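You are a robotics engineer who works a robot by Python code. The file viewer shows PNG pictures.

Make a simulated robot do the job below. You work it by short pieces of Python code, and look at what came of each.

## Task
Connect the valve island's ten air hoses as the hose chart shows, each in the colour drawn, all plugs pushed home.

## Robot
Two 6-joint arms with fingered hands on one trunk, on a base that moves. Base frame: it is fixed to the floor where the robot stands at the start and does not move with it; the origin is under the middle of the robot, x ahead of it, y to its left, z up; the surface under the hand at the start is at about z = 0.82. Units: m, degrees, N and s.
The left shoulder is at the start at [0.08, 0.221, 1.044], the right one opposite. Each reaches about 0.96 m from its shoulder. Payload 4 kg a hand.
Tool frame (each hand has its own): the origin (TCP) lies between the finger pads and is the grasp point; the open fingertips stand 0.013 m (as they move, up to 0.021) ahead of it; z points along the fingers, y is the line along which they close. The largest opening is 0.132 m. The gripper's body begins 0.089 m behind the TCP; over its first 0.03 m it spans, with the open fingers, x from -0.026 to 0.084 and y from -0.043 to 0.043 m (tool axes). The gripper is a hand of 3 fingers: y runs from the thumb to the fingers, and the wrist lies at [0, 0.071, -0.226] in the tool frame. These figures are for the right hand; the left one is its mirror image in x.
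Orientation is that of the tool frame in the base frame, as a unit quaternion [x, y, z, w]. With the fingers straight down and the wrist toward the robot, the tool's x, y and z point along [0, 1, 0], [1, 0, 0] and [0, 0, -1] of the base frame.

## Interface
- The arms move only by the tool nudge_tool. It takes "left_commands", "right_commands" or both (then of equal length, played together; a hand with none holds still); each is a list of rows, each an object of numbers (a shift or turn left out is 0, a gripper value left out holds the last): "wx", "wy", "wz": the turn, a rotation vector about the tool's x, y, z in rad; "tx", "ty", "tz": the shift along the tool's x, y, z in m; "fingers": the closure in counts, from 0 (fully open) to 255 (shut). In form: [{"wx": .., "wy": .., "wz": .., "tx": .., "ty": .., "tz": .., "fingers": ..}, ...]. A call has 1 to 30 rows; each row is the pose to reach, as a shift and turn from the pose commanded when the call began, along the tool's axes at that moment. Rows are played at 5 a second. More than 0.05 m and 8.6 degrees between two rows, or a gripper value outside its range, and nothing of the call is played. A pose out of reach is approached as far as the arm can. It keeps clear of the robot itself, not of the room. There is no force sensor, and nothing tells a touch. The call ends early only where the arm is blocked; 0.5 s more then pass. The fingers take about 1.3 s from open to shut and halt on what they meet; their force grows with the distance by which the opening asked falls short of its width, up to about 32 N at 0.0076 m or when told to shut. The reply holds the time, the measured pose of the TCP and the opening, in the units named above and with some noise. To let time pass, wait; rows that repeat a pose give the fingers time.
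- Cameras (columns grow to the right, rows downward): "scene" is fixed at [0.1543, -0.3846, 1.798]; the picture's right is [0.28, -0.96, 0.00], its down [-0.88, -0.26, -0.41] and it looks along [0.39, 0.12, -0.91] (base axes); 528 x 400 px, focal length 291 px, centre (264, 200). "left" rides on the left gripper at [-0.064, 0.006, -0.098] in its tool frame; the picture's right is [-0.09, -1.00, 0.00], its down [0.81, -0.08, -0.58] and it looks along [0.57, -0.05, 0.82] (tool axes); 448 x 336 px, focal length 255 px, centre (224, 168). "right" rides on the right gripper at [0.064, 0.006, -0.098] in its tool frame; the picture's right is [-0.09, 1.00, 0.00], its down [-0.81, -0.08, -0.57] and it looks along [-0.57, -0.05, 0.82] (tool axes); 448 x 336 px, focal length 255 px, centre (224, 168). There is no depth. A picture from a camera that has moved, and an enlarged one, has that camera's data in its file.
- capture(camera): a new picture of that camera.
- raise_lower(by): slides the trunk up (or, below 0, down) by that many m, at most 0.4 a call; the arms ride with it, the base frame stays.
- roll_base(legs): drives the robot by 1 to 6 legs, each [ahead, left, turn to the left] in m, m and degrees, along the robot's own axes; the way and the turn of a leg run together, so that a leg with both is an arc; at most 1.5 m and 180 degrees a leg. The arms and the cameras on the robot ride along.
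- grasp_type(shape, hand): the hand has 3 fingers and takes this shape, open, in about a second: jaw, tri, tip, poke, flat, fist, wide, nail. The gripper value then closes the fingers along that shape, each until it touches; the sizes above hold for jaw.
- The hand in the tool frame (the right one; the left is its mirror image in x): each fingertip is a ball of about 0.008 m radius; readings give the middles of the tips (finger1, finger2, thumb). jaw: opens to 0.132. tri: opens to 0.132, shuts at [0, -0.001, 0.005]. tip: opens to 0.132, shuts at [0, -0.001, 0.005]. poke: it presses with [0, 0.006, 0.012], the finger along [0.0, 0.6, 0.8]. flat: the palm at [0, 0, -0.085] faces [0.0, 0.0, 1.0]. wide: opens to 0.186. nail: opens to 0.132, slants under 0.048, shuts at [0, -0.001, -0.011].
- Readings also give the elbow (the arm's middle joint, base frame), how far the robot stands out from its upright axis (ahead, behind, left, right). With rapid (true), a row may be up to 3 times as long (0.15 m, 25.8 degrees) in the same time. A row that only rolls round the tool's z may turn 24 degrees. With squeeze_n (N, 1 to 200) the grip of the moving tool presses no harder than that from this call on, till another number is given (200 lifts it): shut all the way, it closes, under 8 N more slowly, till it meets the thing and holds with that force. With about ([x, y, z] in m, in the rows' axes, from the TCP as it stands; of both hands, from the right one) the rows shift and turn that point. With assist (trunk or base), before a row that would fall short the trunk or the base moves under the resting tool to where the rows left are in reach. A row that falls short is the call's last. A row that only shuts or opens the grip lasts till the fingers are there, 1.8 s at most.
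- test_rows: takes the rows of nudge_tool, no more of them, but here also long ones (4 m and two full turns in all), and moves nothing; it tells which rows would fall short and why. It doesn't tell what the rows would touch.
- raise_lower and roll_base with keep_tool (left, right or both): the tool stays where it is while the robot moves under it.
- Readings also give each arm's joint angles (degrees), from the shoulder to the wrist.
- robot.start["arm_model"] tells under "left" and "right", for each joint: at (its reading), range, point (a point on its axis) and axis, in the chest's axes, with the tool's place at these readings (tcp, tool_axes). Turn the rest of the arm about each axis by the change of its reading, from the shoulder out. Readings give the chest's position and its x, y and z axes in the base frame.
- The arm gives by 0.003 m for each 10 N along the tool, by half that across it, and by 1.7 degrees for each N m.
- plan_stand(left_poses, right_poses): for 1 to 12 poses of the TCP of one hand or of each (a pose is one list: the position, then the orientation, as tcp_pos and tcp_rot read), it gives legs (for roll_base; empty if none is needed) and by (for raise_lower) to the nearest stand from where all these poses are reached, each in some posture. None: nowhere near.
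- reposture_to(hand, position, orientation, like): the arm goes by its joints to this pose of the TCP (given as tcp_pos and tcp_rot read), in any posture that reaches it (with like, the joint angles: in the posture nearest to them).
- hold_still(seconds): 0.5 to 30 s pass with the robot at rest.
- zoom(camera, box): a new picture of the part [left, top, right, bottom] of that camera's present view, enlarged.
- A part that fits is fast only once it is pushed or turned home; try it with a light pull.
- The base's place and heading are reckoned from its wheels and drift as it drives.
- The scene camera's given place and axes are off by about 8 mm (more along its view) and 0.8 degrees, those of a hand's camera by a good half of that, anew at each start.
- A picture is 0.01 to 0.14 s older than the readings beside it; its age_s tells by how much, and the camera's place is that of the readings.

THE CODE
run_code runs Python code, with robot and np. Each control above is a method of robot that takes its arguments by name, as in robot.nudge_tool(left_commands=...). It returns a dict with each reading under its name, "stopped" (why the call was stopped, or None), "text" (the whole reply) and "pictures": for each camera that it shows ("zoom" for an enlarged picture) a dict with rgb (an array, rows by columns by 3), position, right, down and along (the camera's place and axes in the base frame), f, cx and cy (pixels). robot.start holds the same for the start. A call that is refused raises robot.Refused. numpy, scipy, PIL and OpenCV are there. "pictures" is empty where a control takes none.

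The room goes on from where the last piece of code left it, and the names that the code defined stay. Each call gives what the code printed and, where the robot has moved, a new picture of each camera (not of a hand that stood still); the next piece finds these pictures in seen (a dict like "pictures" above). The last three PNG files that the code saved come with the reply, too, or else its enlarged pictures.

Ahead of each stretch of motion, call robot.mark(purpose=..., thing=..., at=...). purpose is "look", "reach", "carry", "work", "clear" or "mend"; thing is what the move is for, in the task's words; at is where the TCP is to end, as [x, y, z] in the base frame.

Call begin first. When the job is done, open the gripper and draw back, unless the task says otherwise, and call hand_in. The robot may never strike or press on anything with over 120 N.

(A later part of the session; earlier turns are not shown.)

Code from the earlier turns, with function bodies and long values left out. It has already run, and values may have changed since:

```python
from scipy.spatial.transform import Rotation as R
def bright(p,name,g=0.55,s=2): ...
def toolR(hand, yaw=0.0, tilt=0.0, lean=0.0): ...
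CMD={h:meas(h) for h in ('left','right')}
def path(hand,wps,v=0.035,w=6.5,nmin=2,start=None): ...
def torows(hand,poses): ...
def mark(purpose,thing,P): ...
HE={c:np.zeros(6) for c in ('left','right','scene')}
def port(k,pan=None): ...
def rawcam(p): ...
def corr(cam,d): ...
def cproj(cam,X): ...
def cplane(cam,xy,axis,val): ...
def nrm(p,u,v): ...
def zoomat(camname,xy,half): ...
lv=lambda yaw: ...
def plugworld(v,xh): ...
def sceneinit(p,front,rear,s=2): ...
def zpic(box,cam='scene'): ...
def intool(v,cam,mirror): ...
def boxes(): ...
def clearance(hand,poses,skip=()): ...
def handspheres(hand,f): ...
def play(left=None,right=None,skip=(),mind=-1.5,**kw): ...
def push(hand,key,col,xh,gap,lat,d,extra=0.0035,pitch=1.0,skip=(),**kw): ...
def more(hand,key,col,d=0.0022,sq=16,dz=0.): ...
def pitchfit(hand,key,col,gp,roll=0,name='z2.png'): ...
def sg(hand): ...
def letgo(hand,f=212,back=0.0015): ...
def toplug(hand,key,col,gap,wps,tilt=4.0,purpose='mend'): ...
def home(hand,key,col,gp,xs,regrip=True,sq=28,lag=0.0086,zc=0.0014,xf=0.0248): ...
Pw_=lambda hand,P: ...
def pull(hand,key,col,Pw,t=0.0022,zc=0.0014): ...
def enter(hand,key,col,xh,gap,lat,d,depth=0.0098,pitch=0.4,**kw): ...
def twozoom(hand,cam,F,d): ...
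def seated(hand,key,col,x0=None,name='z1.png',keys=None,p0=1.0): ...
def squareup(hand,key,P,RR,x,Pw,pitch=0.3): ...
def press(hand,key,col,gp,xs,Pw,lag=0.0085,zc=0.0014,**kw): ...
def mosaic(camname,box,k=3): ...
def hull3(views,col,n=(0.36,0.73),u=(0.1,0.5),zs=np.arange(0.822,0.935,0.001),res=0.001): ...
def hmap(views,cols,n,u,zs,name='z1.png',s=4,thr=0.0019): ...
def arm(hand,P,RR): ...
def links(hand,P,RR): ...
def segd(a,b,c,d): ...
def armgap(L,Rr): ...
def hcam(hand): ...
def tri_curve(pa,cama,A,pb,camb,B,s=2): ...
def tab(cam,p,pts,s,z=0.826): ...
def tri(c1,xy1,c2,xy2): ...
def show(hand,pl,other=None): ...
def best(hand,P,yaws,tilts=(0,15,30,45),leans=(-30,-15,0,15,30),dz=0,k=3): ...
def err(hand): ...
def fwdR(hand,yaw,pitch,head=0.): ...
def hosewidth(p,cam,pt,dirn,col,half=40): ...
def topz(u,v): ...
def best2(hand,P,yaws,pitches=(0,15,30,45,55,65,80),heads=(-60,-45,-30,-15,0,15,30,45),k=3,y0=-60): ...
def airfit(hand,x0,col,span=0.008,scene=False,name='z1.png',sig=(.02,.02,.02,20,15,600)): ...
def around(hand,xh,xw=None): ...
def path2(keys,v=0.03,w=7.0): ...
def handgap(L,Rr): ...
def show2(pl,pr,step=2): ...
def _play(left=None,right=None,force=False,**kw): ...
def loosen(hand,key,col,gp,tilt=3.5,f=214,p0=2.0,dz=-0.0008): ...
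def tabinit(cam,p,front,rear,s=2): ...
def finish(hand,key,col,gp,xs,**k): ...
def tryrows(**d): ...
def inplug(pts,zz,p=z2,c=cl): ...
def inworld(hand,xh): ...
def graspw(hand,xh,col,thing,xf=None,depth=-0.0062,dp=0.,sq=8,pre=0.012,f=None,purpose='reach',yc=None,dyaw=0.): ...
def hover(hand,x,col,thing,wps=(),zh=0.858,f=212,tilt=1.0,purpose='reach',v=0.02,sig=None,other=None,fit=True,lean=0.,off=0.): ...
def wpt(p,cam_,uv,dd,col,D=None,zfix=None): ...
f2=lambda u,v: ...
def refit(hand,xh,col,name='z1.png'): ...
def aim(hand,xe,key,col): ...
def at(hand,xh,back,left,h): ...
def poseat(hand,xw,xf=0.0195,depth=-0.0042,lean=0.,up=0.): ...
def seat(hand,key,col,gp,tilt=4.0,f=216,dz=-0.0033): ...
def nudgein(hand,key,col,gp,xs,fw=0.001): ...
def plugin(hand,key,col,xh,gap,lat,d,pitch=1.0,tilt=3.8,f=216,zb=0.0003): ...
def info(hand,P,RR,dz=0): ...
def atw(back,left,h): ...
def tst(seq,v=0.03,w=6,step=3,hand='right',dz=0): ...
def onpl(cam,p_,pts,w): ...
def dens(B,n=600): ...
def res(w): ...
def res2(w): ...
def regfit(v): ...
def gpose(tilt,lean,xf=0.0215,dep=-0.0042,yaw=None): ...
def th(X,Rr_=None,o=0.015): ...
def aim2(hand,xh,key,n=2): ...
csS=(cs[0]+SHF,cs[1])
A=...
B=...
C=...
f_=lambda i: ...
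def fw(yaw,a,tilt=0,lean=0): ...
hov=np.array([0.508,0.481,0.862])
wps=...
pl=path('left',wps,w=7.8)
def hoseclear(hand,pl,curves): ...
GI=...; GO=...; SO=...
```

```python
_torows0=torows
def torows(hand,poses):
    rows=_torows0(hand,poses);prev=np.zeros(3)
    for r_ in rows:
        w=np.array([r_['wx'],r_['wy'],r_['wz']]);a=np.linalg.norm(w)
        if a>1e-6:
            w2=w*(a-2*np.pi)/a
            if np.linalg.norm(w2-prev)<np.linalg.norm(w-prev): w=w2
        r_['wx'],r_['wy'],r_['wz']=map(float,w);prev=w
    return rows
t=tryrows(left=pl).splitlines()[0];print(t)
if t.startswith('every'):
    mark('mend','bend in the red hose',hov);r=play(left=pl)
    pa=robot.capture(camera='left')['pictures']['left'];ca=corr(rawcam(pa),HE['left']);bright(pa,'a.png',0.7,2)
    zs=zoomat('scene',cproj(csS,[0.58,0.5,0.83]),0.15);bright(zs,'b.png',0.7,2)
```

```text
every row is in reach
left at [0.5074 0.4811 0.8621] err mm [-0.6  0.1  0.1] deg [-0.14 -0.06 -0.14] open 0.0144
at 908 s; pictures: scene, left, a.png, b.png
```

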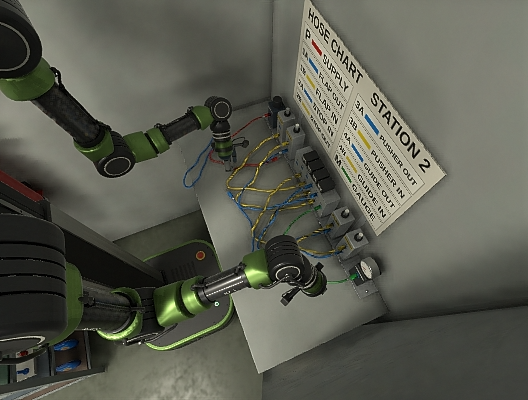

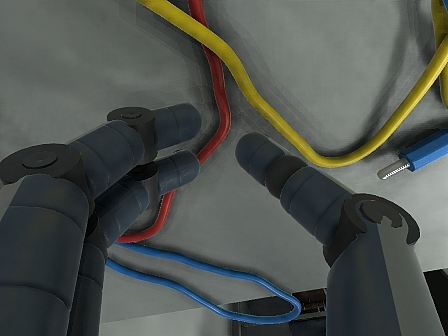

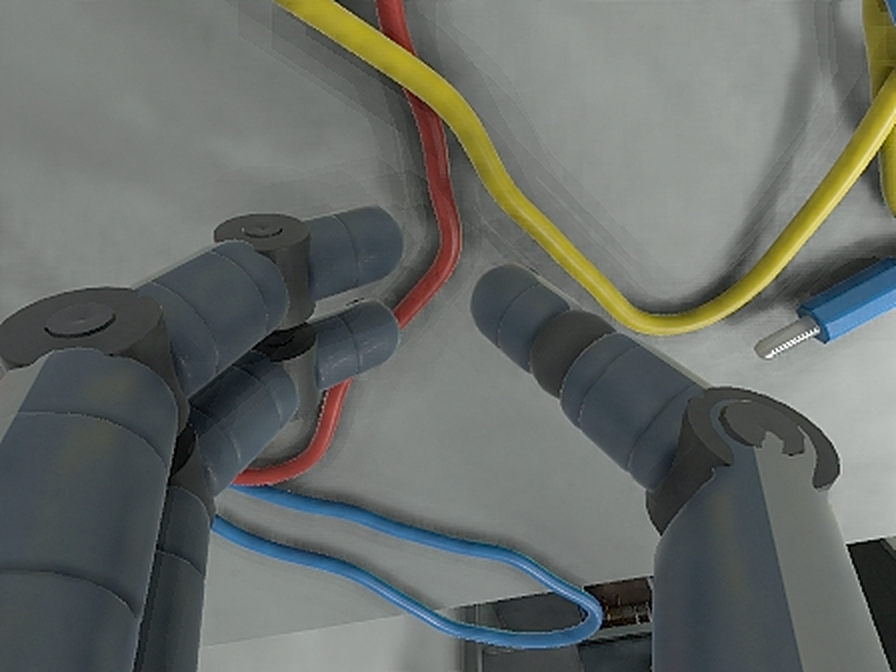

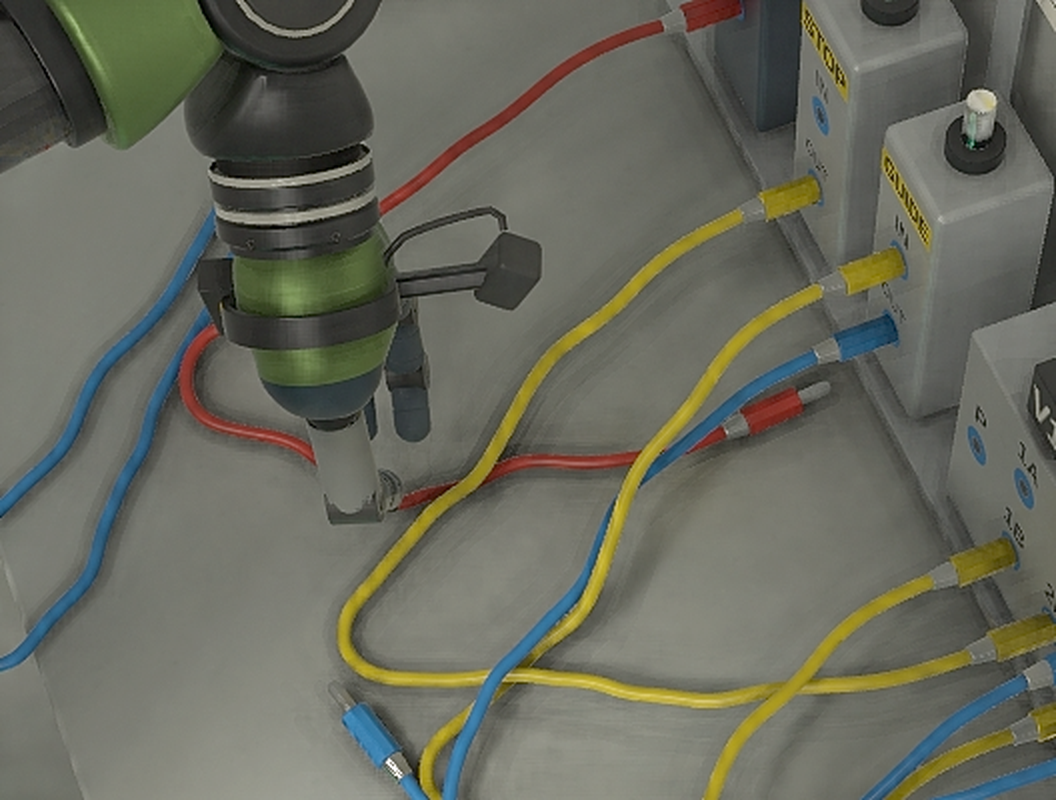

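```python
tab(ca,pa,[(390,10),(402,50),(425,115),(438,170),(445,210),(451,240),(447,265),(430,290),(405,315),(338,390),(322,445),(290,472)],2,0.8245)
print('yellow');Y=tri_curve(pa,ca,[(410,75),(460,115),(510,200),(570,262),(620,310),(670,325)],zs,csS,[(520,410),(490,462),(460,492),(430,517),(400,552),(365,590),(346,625),(352,660),(385,678)])
```

```text
(390, 10) [0.565 0.475 0.824]
(402, 50) [0.557 0.475 0.824]
(425, 115) [0.542 0.475 0.824]
(438, 170) [0.528 0.476 0.824]
(445, 210) [0.518 0.477 0.824]
(451, 240) [0.509 0.478 0.824]
(447, 265) [0.503 0.482 0.824]
(430, 290) [0.497 0.489 0.824]
(405, 315) [0.491 0.499 0.824]
(338, 390) [0.472 0.53  0.824]
(322, 445) [0.452 0.545 0.824]
(290, 472) [0.443 0.562 0.824]
yellow
(410, 75) [0.5515 0.4741 0.8349] 0.1
(460, 115) [0.5408 0.4658 0.84  ] 0.1
(510, 200) [0.5168 0.4601 0.8301] 0.1
(570, 262) [0.4936 0.4485 0.8253] 0.0
(620, 310) [0.4685 0.4354 0.8139] 1.0
(670, 325) [0.4731 0.4276 0.8377] 0.0
at 908 s; pictures: none, as the robot has not moved
```

```python
e=err('left');Rd=toolR('left',156,0,0);g=np.array([0.509,0.4805,0.8348])-e
pl=path('left',[(g+[0,0.001,0.012],fw(156,2),232,0.012),(g+[0,0,0.003],Rd,234,0.008),(g,Rd,234,0.005)])+[(g,Rd,244),(g,Rd,250),(g,Rd,250)]
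print([info('left',p[0],p[1])[0] for p in pl])
mark('mend','bend in the red hose',g);r=play(left=pl,squeeze_n=12)
pa=robot.capture(camera='left')['pictures']['left'];ca=corr(rawcam(pa),HE['left']);bright(pa,'a.png',0.7,2)
zs=zoomat('scene',cproj(csS,[0.58,0.5,0.83]),0.15);bright(zs,'b.png',0.7,2)
print(r['left_fingertips'])
```

```text
[8, 7, 7, 7, 8, 8, 8, 8]
left at [0.5089 0.48   0.8347] err mm [-0.8 -0.3  0. ] deg [ 0.06  0.25 -0.3 ] open 0.0053
[[-0.0121, 0.0066, 0.0041], [0.0123, 0.0057, 0.0029], [-0.0006, -0.0063, 0.0009]]
at 911 s; pictures: scene, left, a.png, b.png
```

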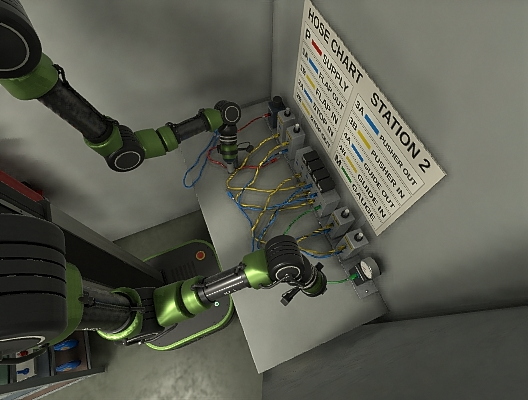

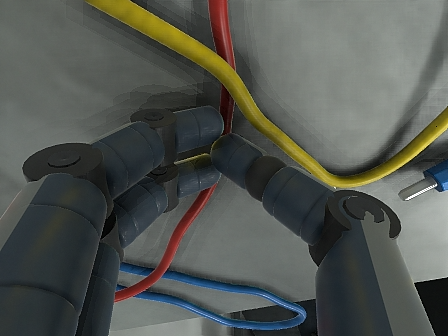

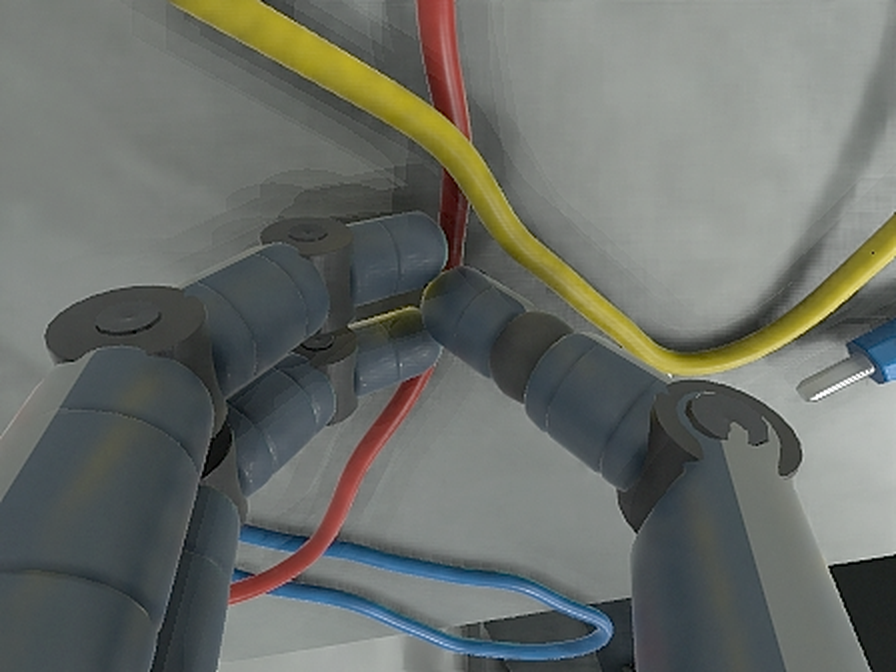

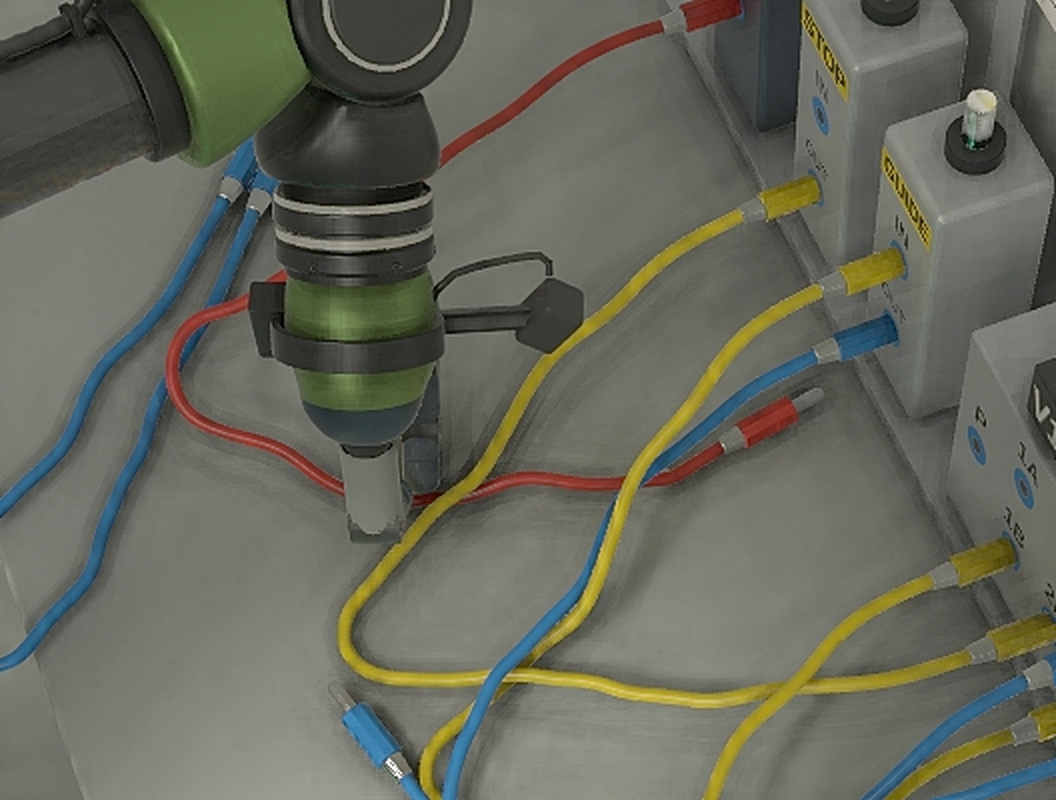

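```python
g=CMD['left'][0]+[0.0004,0.0004,-0.0008]
pl=[(g+[0,0,0.002],Rd,232),(g+[0,0,0.002],Rd,232),(g+[0,0,0.001],Rd,233),(g,Rd,234)]
mark('mend','bend in the red hose',g);r=play(left=pl,squeeze_n=16);print(r['left_fingertips'])
pa=robot.capture(camera='left')['pictures']['left'];ca=corr(rawcam(pa),HE['left']);bright(pa,'c.png',0.7,2)
zs=zoomat('scene',cproj(csS,[0.58,0.5,0.83]),0.15);bright(zs,'b.png',0.7,2)
```

```text
left at [0.5118 0.482  0.8367] err mm [1.8 1.3 2.8] deg [ 0.06  0.25 -0.3 ] open 0.0123
[[-0.0119, 0.0137, 0.0057], [0.0123, 0.0136, 0.0045], [-0.0003, -0.0139, 0.0026]]
at 912 s; pictures: scene, left, c.png, b.png
```

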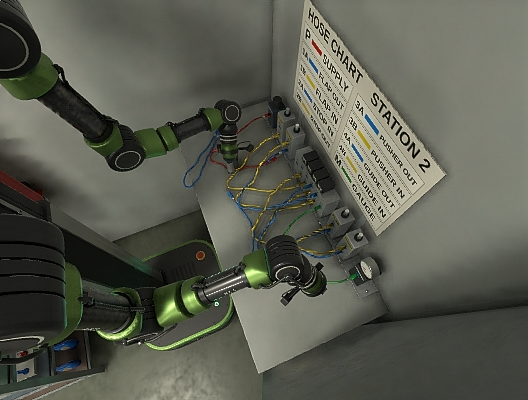

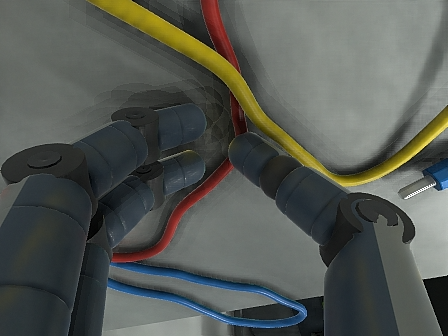

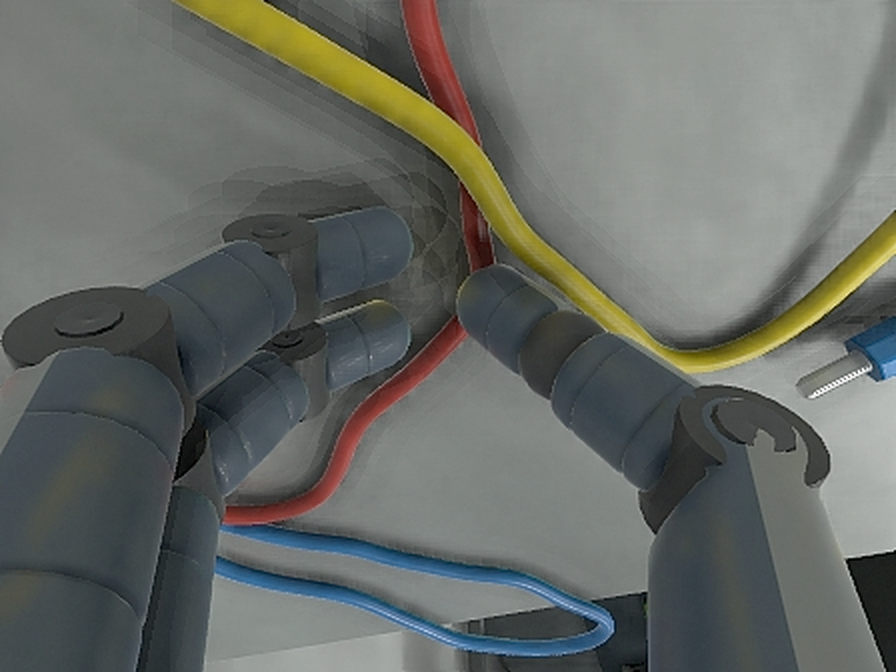

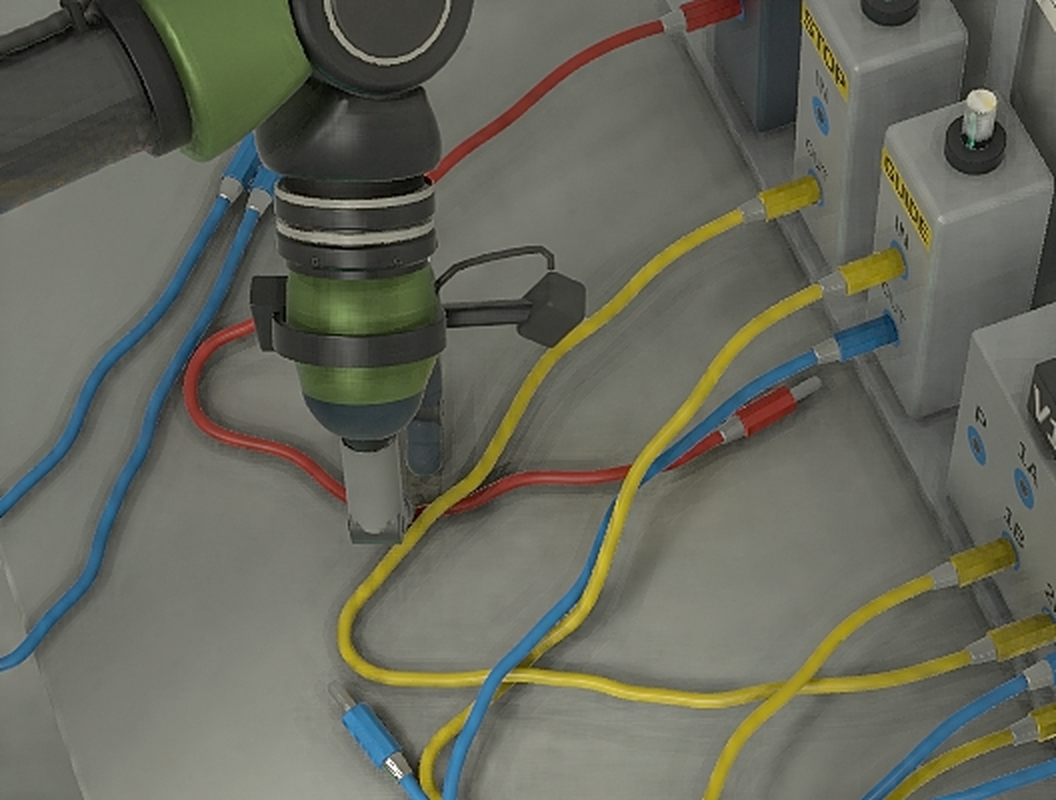

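```python
P0,R0=CMD['left'];l_=-lv(156)
pl=[(P0+l_*0.003+[0,0,0.001],Rd,234),(P0+l_*0.007+[0,0,0.002],Rd,234),(P0+l_*0.007+[0,0,0.006],Rd,232),(P0+l_*0.005+[0,0,0.011],Rd,226),(P0+l_*0.005+[0,0,0.012],Rd,224)]
mark('mend','bend in the red hose',pl[-1][0]);r=play(left=pl);print(r['left_fingertips'])
pa=robot.capture(camera='left')['pictures']['left'];ca=corr(rawcam(pa),HE['left']);bright(pa,'c.png',0.7,2)
```

```text
left at [0.5116 0.4856 0.8445] err mm [-0.5  0.2 -1.4] deg [ 0.06  0.25 -0.3 ] open 0.016
[[-0.0121, 0.0167, 0.005], [0.0119, 0.0161, 0.0054], [0.0002, -0.0169, 0.0043]]
at 914 s; pictures: scene, left, c.png
```

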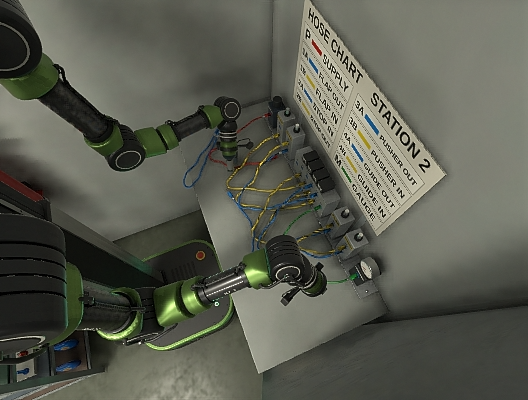

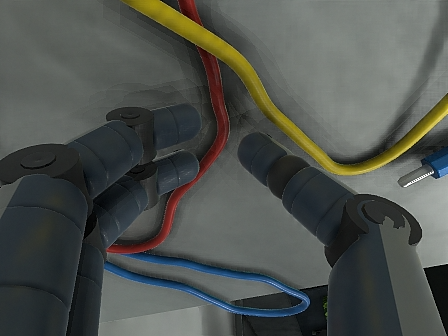

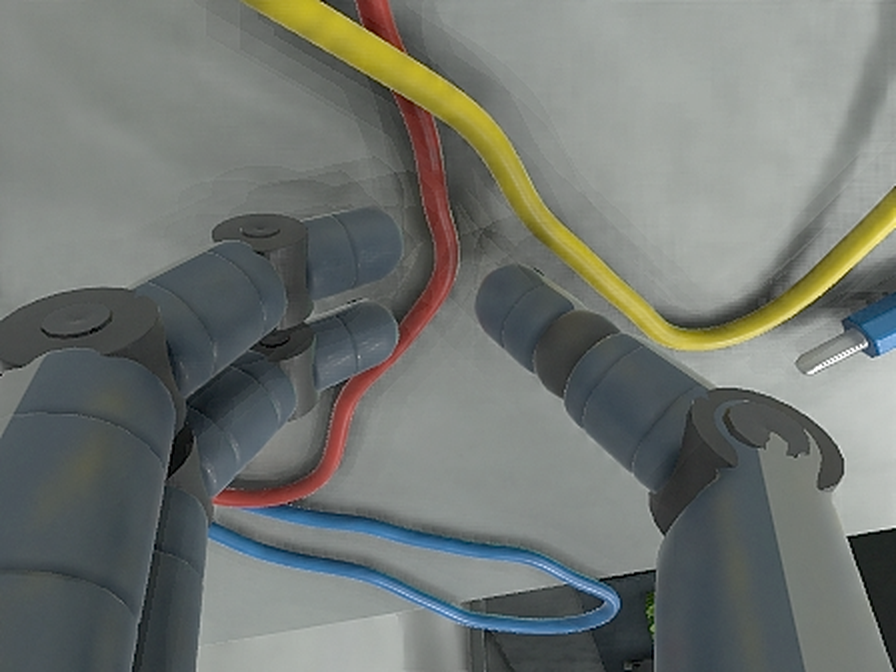

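```python
Q=np.array([cplane(ca,nrm(pa,a[0]/2,a[1]/2),2,0.824) for a in [(415,100),(430,160),(438,205),(445,240),(446,262),(440,288),(425,312),(403,340),(372,375)]]);print(Q.round(4))
apx=Q[4];e=err('left');Rd=toolR('left',155,0,0)
g=np.r_[apx[:2]-lv(155)[:2]*0.0015,0.8338]-e*[1,1,0.5]
print(g)
pl=path('left',[(g+[0,0,0.005],Rd,230,0.006),(g,Rd,231,0.004)])+[(g,Rd,255)]*2
mark('mend','bend in the red hose',g);r=play(left=pl,squeeze_n=16);print(r['left_fingertips'])
pa=robot.capture(camera='left')['pictures']['left'];ca=corr(rawcam(pa),HE['left']);bright(pa,'c.png',0.7,2)
zs=zoomat('scene',cproj(csS,[0.58,0.5,0.83]),0.15);bright(zs,'b.png',0.7,2)
```

```text
[[0.5488 0.4789 0.824 ]
 [0.5363 0.4803 0.824 ]
 [0.5259 0.4822 0.824 ]
 [0.5171 0.4836 0.824 ]
 [0.5113 0.4853 0.824 ]
 [0.5048 0.4893 0.824 ]
 [0.4992 0.4956 0.824 ]
 [0.4926 0.5047 0.824 ]
 [0.4839 0.518  0.824 ]]
[0.5125 0.4865 0.8345]
left at [0.512  0.4869 0.8354] err mm [-0.5  0.4  0.9] deg [-0.05  0.22  0.22] open 0.0002
[[-0.0122, 0.0061, 0.0057], [0.0117, 0.0064, 0.0059], [-0.0002, -0.0094, 0.005]]
at 918 s; pictures: scene, left, c.png, b.png
```

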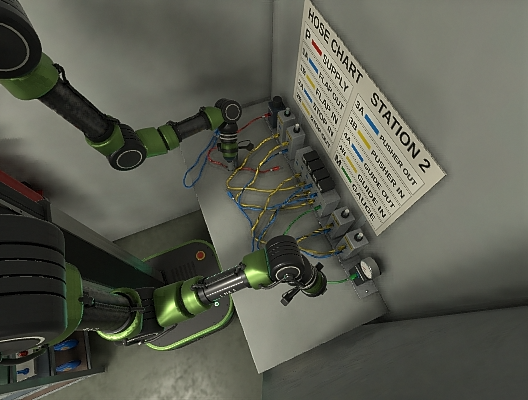

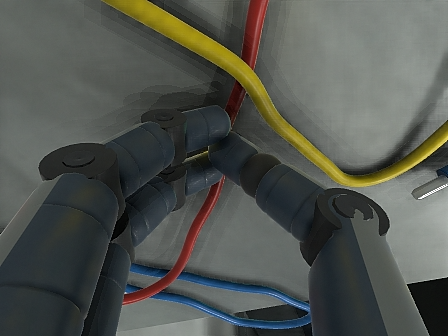

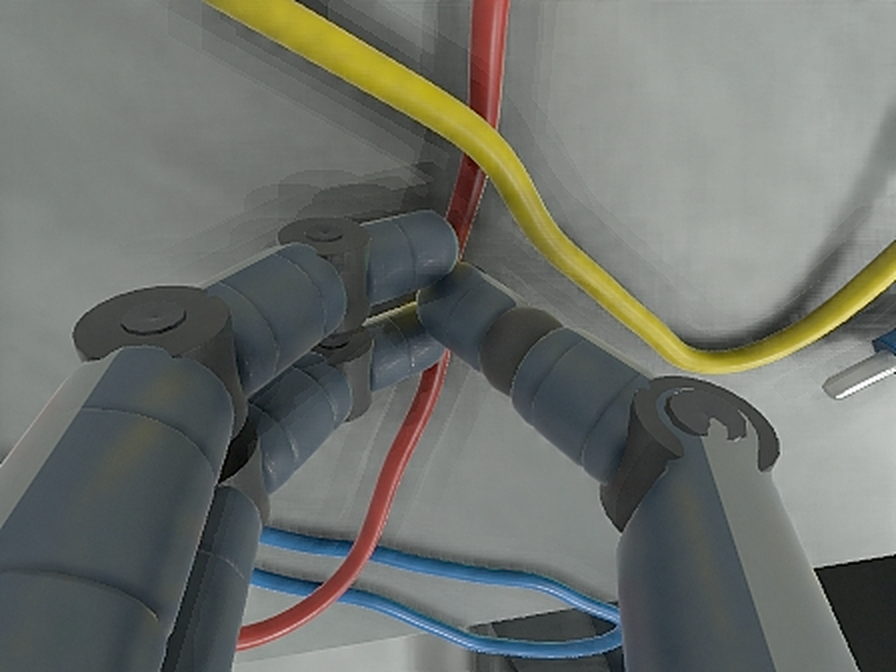

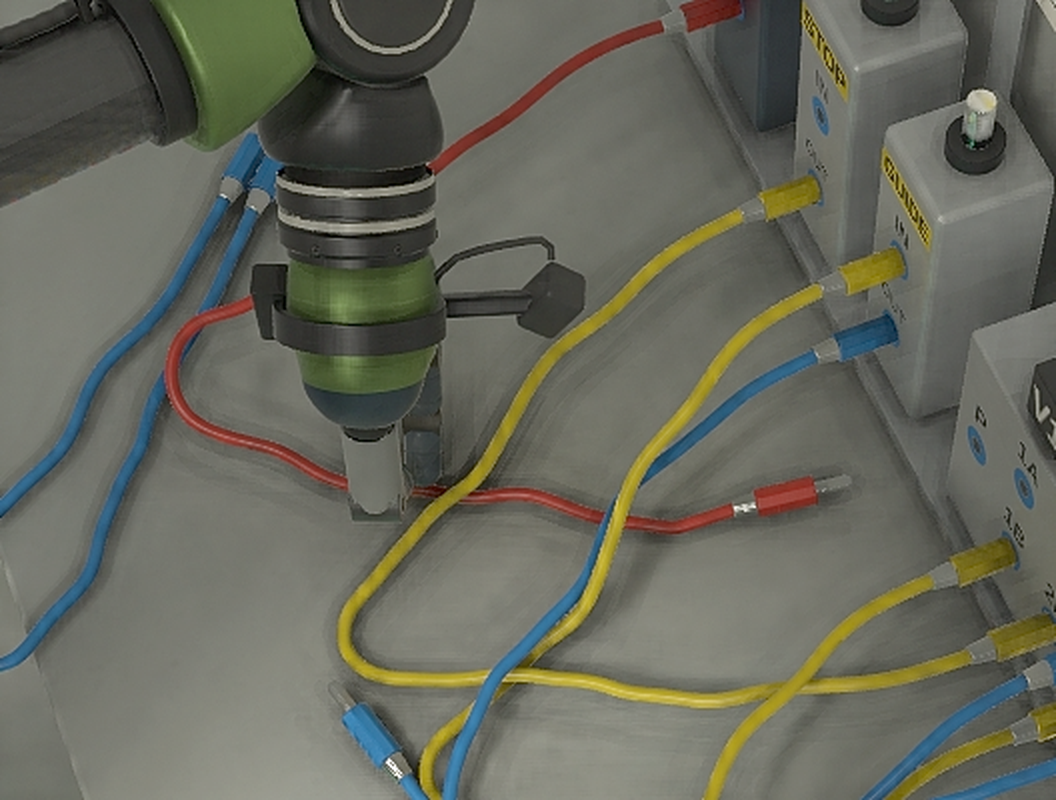

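```python
P0,R0=CMD['left']
pl=path('left',[(np.array([0.523,0.508,P0[2]]),fw(146,1),255,0.01),(np.array([0.534,0.532,P0[2]]),fw(132,3),255,0.01)],w=4)
print([info('left',p[0],p[1])[0] for p in pl],hoseclear('left',pl,[GO,GI,SO]))
mark('mend','bend in the red hose',pl[-1][0]);r=play(left=pl);print(r['left_fingertips'])
pa=robot.capture(camera='left')['pictures']['left'];ca=corr(rawcam(pa),HE['left']);bright(pa,'c.png',0.7,2)
zs=zoomat('scene',cproj(csS,[0.58,0.5,0.83]),0.15);bright(zs,'b.png',0.7,2)
```

```text
[6, 5, 3, 2, 1, -1, -1, -1] [(np.float64(71.5), 0), (np.float64(55.9), 0), (np.float64(8.9), 0)]
[0.5143 0.4901 0.8345] wrist [0.5451 0.5534 1.0602] [  12.    3.    0.   82.   32. -109.   56.] 255
[0.5177 0.4971 0.8345] wrist [0.5504 0.5587 1.0604] [  12.    4.    0.   80.   31. -110.   53.] 255
[0.5216 0.5051 0.8345] wrist [0.5564 0.5646 1.0607] [  13.    6.    0.   79.   29. -112.   49.] 255
[0.5251 0.5124 0.8345] wrist [0.5617 0.5693 1.061 ] [  13.    6.    0.   78.   27. -113.   45.] 255
[0.5282 0.5191 0.8345] wrist [0.5663 0.5731 1.0615] [  14.    7.    0.   77.   25. -114.   40.] 255
[0.5311 0.5254 0.8345] wrist [0.5704 0.5764 1.062 ] [  14.    8.    0.   76.   23. -116.   36.] 255
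[0.5331 0.5299 0.8345] wrist [0.5734 0.5785 1.0624] [  14.    9.    0.   75.   21. -116.   33.] 255
[0.534  0.532  0.8345] wrist [0.5747 0.5793 1.0625] [  14.    9.    0.   75.   20. -116.   31.] 255
Traceback (most recent call last):
  File "code434", line 5, in <module>
    mark('mend','bend in the red hose',pl[-1][0]);r=play(left=pl);print(r['left_fingertips'])
                                                    ~~~~^^^^^^^^^
  File "code56", line 12, in play
    return _play(left=left,right=right,**kw)
  File "code173", line 9, in _play
    if m<0.5 and not force: check(h,d[h],True);raise Exception('out of reach '+h)
                                               ^^^^^^^^^^^^^^^^^^^^^^^^^^^^^^^^^^
Exception: out of reach left
at 918 s; pictures: none, as the robot has not moved
```

```python
P0,R0=CMD['left'];g=P0+[0,0,-0.0018]
mark('mend','bend in the red hose',g);r=play(left=[(P0+[0,0,-0.001],R0,255),(g,R0,255),(g,R0,255)],squeeze_n=26);print(r['left_fingertips'])
pa=robot.capture(camera='left')['pictures']['left'];ca=corr(rawcam(pa),HE['left']);bright(pa,'c.png',0.7,2)
zs=zoomat('scene',cproj(csS,[0.58,0.5,0.83]),0.15);bright(zs,'b.png',0.7,2)
```

```text
left at [0.513  0.4873 0.8351] err mm [0.5 0.8 2.4] deg [-0.05  0.22  0.22] open 0.0002
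[[-0.0118, 0.0035, 0.004], [0.0117, 0.0041, 0.0045], [0.0006, -0.0042, 0.003]]
at 919 s; pictures: scene, c.png, b.png
```

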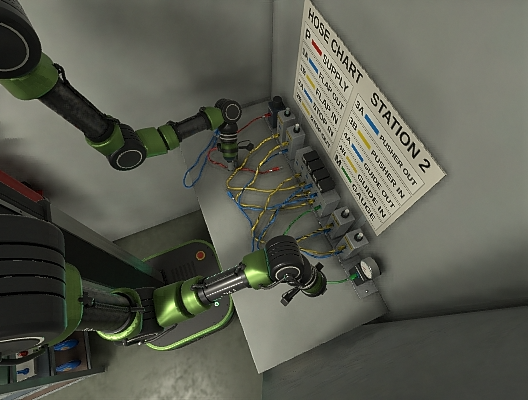

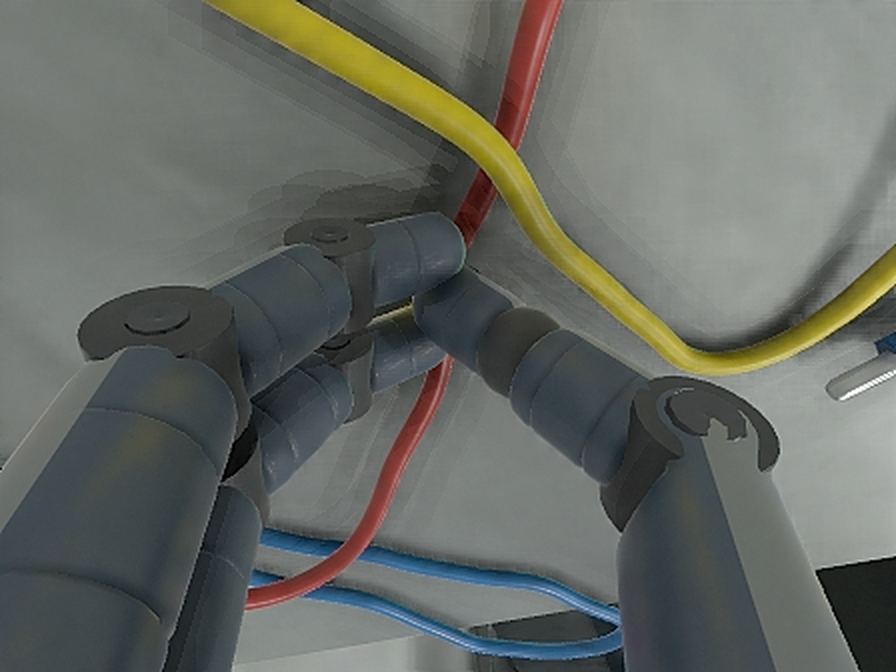

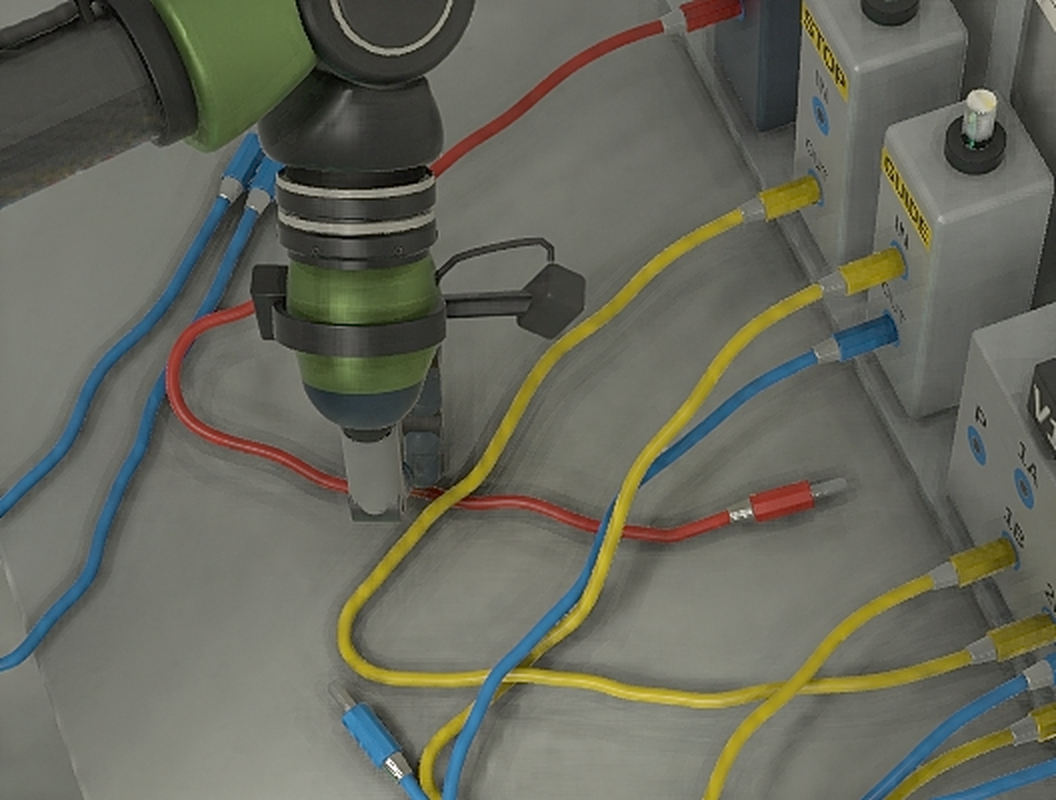

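```python
P0,R0=CMD['left'];g=P0+[0,0,0.014]
mark('clear','red hose',g);r=play(left=[(P0+[0,0,0.002],R0,255),(P0+[0,0,0.004],R0,253),(P0+[0,0,0.007],R0,246),(P0+[0,0,0.012],R0,234),(g,R0,226)]);print(r['left_fingertips'])
pa=robot.capture(camera='left')['pictures']['left'];ca=corr(rawcam(pa),HE['left']);bright(pa,'c.png',0.7,2)
zs=zoomat('scene',cproj(csS,[0.58,0.5,0.83]),0.15);bright(zs,'b.png',0.7,2)
```

```text
left at [0.5115 0.4875 0.8468] err mm [-1.   1.   0.1] deg [-0.05  0.22  0.22] open 0.0156
[[-0.0122, 0.0163, 0.0052], [0.0124, 0.0161, 0.005], [-0.0009, -0.0172, 0.0039]]
at 920 s; pictures: scene, left, c.png, b.png
```

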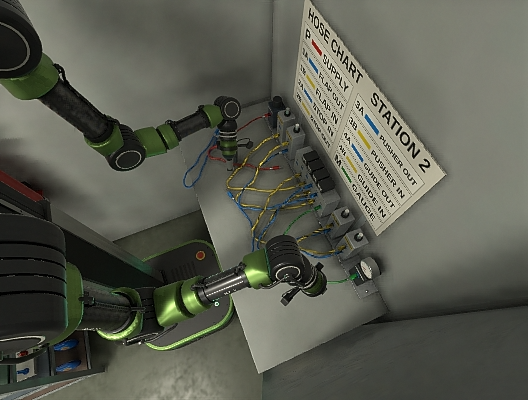

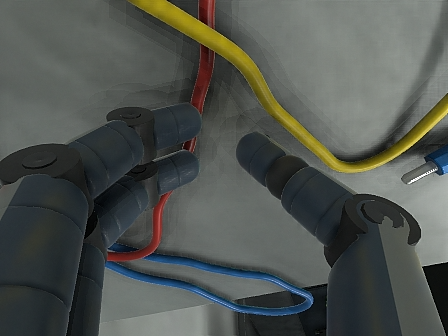

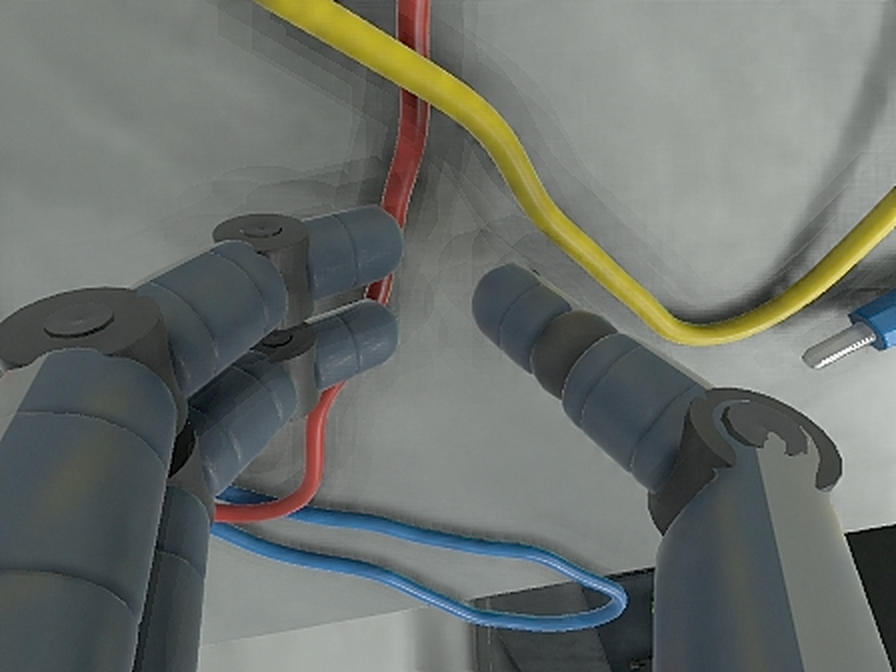

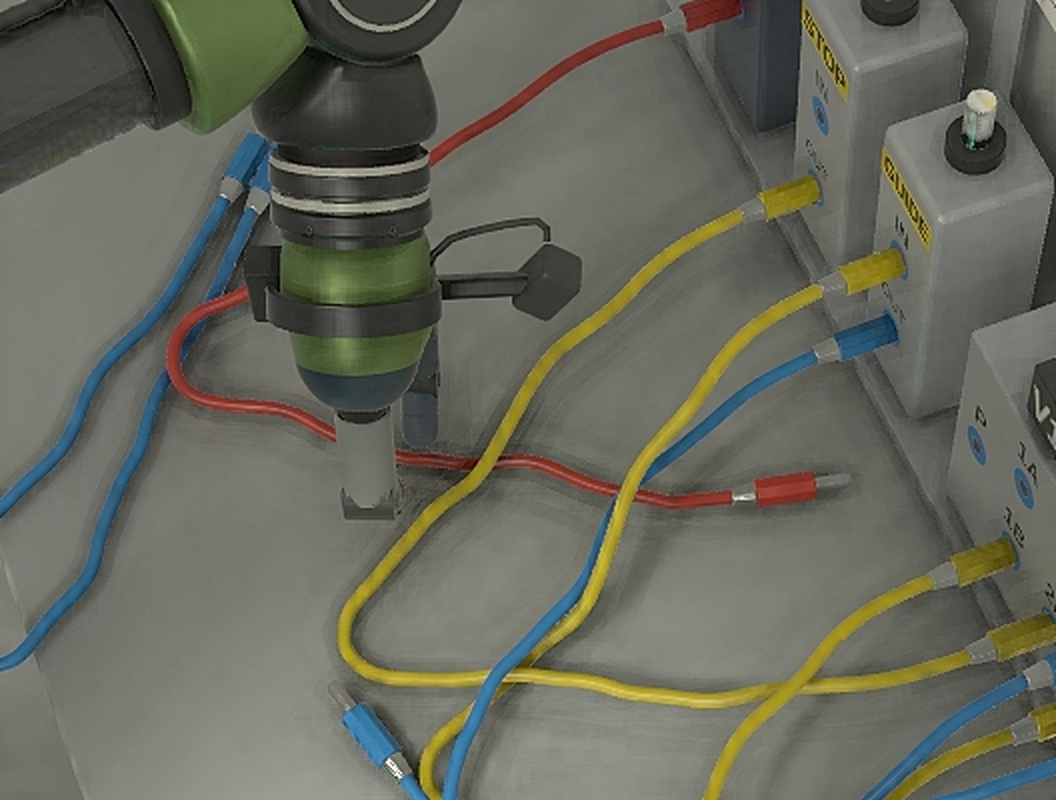

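```python
Q=np.array([cplane(ca,nrm(pa,a[0]/2,a[1]/2),2,0.824) for a in [(414,20),(413,120),(403,170),(394,210),(379,292),(332,390)]]);print(Q.round(4))
tab(csS,zs,[(850,480),(816,487),(757,492),(690,500),(620,490),(530,463),(400,456),(330,432),(280,408)],2,0.825)
```

```text
[[0.5617 0.4749 0.824 ]
 [0.5446 0.482  0.824 ]
 [0.5353 0.4883 0.824 ]
 [0.5272 0.494  0.824 ]
 [0.5076 0.5068 0.824 ]
 [0.4808 0.5346 0.824 ]]
(850, 480) [0.692 0.41  0.825]
(816, 487) [0.677 0.413 0.825]
(757, 492) [0.653 0.421 0.825]
(690, 500) [0.625 0.428 0.825]
(620, 490) [0.599 0.445 0.825]
(530, 463) [0.568 0.473 0.825]
(400, 456) [0.518 0.498 0.825]
(330, 432) [0.494 0.522 0.825]
(280, 408) [0.478 0.542 0.825]
at 920 s; pictures: none, as the robot has not moved
```

```python
e=err('left');Rd=toolR('left',147,0,0)
g=np.r_[0.514,0.5028,0.8338]-e*[1,1,0.5]
pl=path('left',[(g+[0,0,0.007],Rd,230,0.008),(g,Rd,231,0.004)])+[(g,Rd,255)]*2
print([info('left',p[0],p[1])[0] for p in pl])
mark('reach','red hose',g);r=play(left=pl,squeeze_n=14);print(r['left_fingertips'])
g2=g+[-0.003,-0.020,0.0003]
mark('carry','red hose free plug clear of the GUIDE hoses',g2);r=play(left=path('left',[(g2,Rd,255,0.008)]));print(r['left_fingertips'])
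pa=robot.capture(camera='left')['pictures']['left'];ca=corr(rawcam(pa),HE['left']);bright(pa,'c.png',0.7,2)
zs=zoomat('scene',cproj(csS,[0.58,0.5,0.83]),0.15);bright(zs,'b.png',0.7,2)
```

```text
[4, 3, 1, 2, 2, 2, 2, 2]
left at [0.5146 0.5014 0.8358] err mm [-0.4 -0.4  2. ] deg [-0.26  0.19  0.  ] open 0.0
[[-0.0117, 0.0046, 0.0056], [0.0124, 0.0069, 0.0068], [-0.0007, -0.0107, 0.0056]]
left at [0.5125 0.4825 0.8342] err mm [0.5 0.7 0.2] deg [-0.26  0.19  0.  ] open 0.0
[[-0.0122, 0.0038, 0.0042], [0.0117, 0.0046, 0.0062], [0.0002, -0.0068, 0.0042]]
at 924 s; pictures: scene, left, c.png, b.png
```

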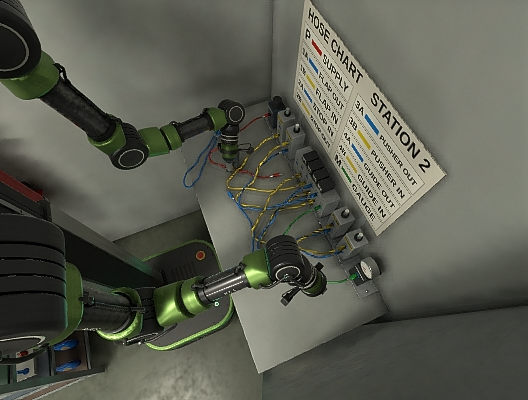

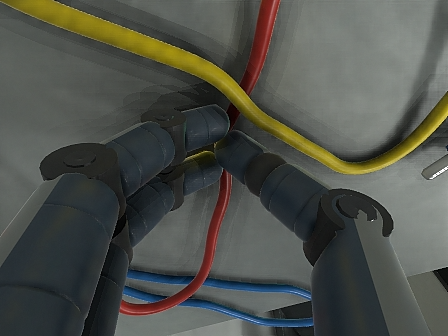

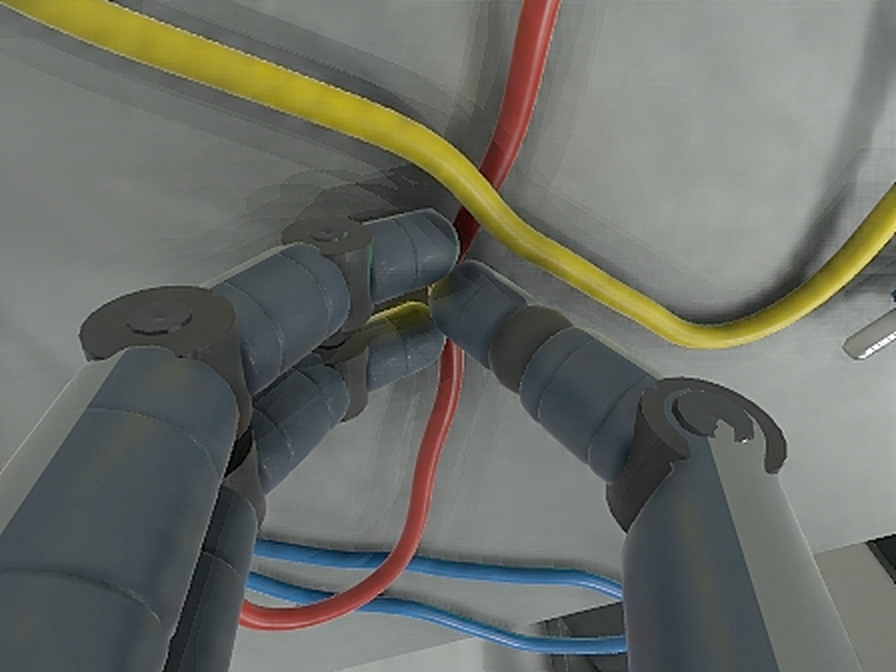

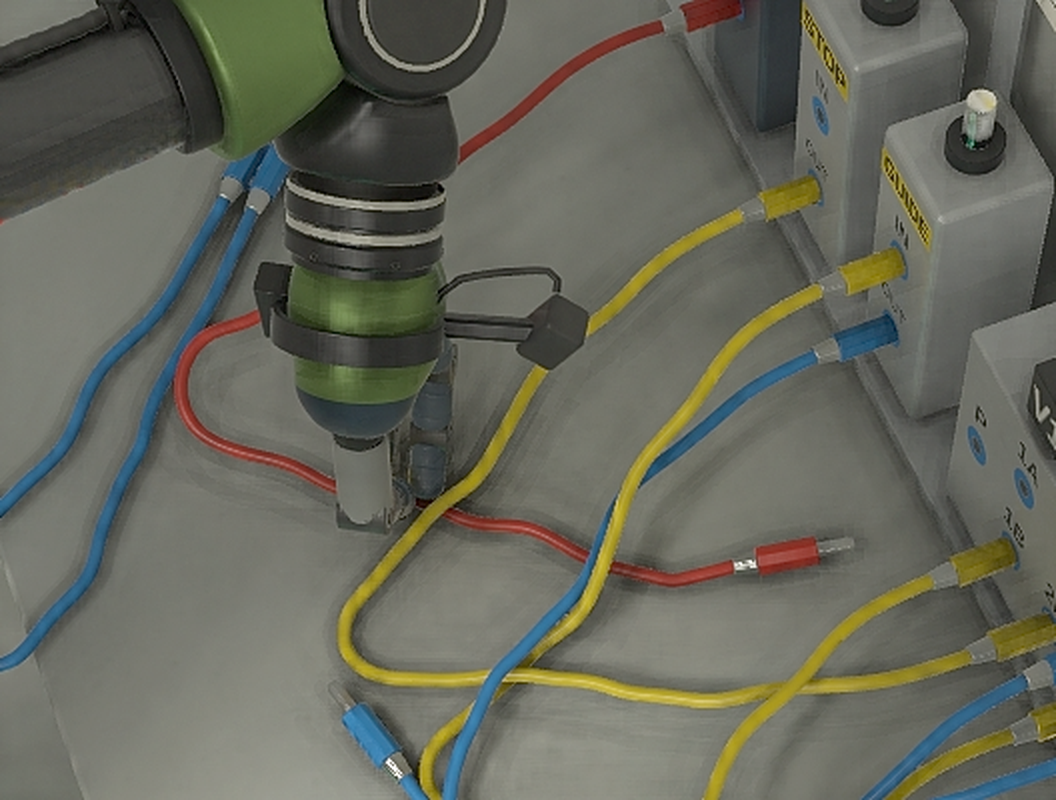

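```python
P0,R0=CMD['left'];g=P0+[0,0.003,0.016]
mark('clear','red hose',g);r=play(left=[(P0+[0,0,0.002],R0,255),(P0+[0,0,0.004],R0,254),(P0+[0,0.001,0.008],fw(147,1),250),(P0+[0,0.002,0.013],fw(147,3),244),(g,fw(147,4),240)]);print(r['left_fingertips'])
zs=zoomat('scene',cproj(csS,[0.58,0.5,0.83]),0.15);bright(zs,'b.png',0.7,2)
```

```text
left at [0.514  0.4847 0.8498] err mm [ 2.  -0.  -0.2] deg [-0.05 -0.07  0.08] open 0.0076
[[-0.0119, 0.0119, 0.0048], [0.0115, 0.0123, 0.0051], [0.0001, -0.0131, 0.004]]
at 926 s; pictures: scene, left, b.png
```

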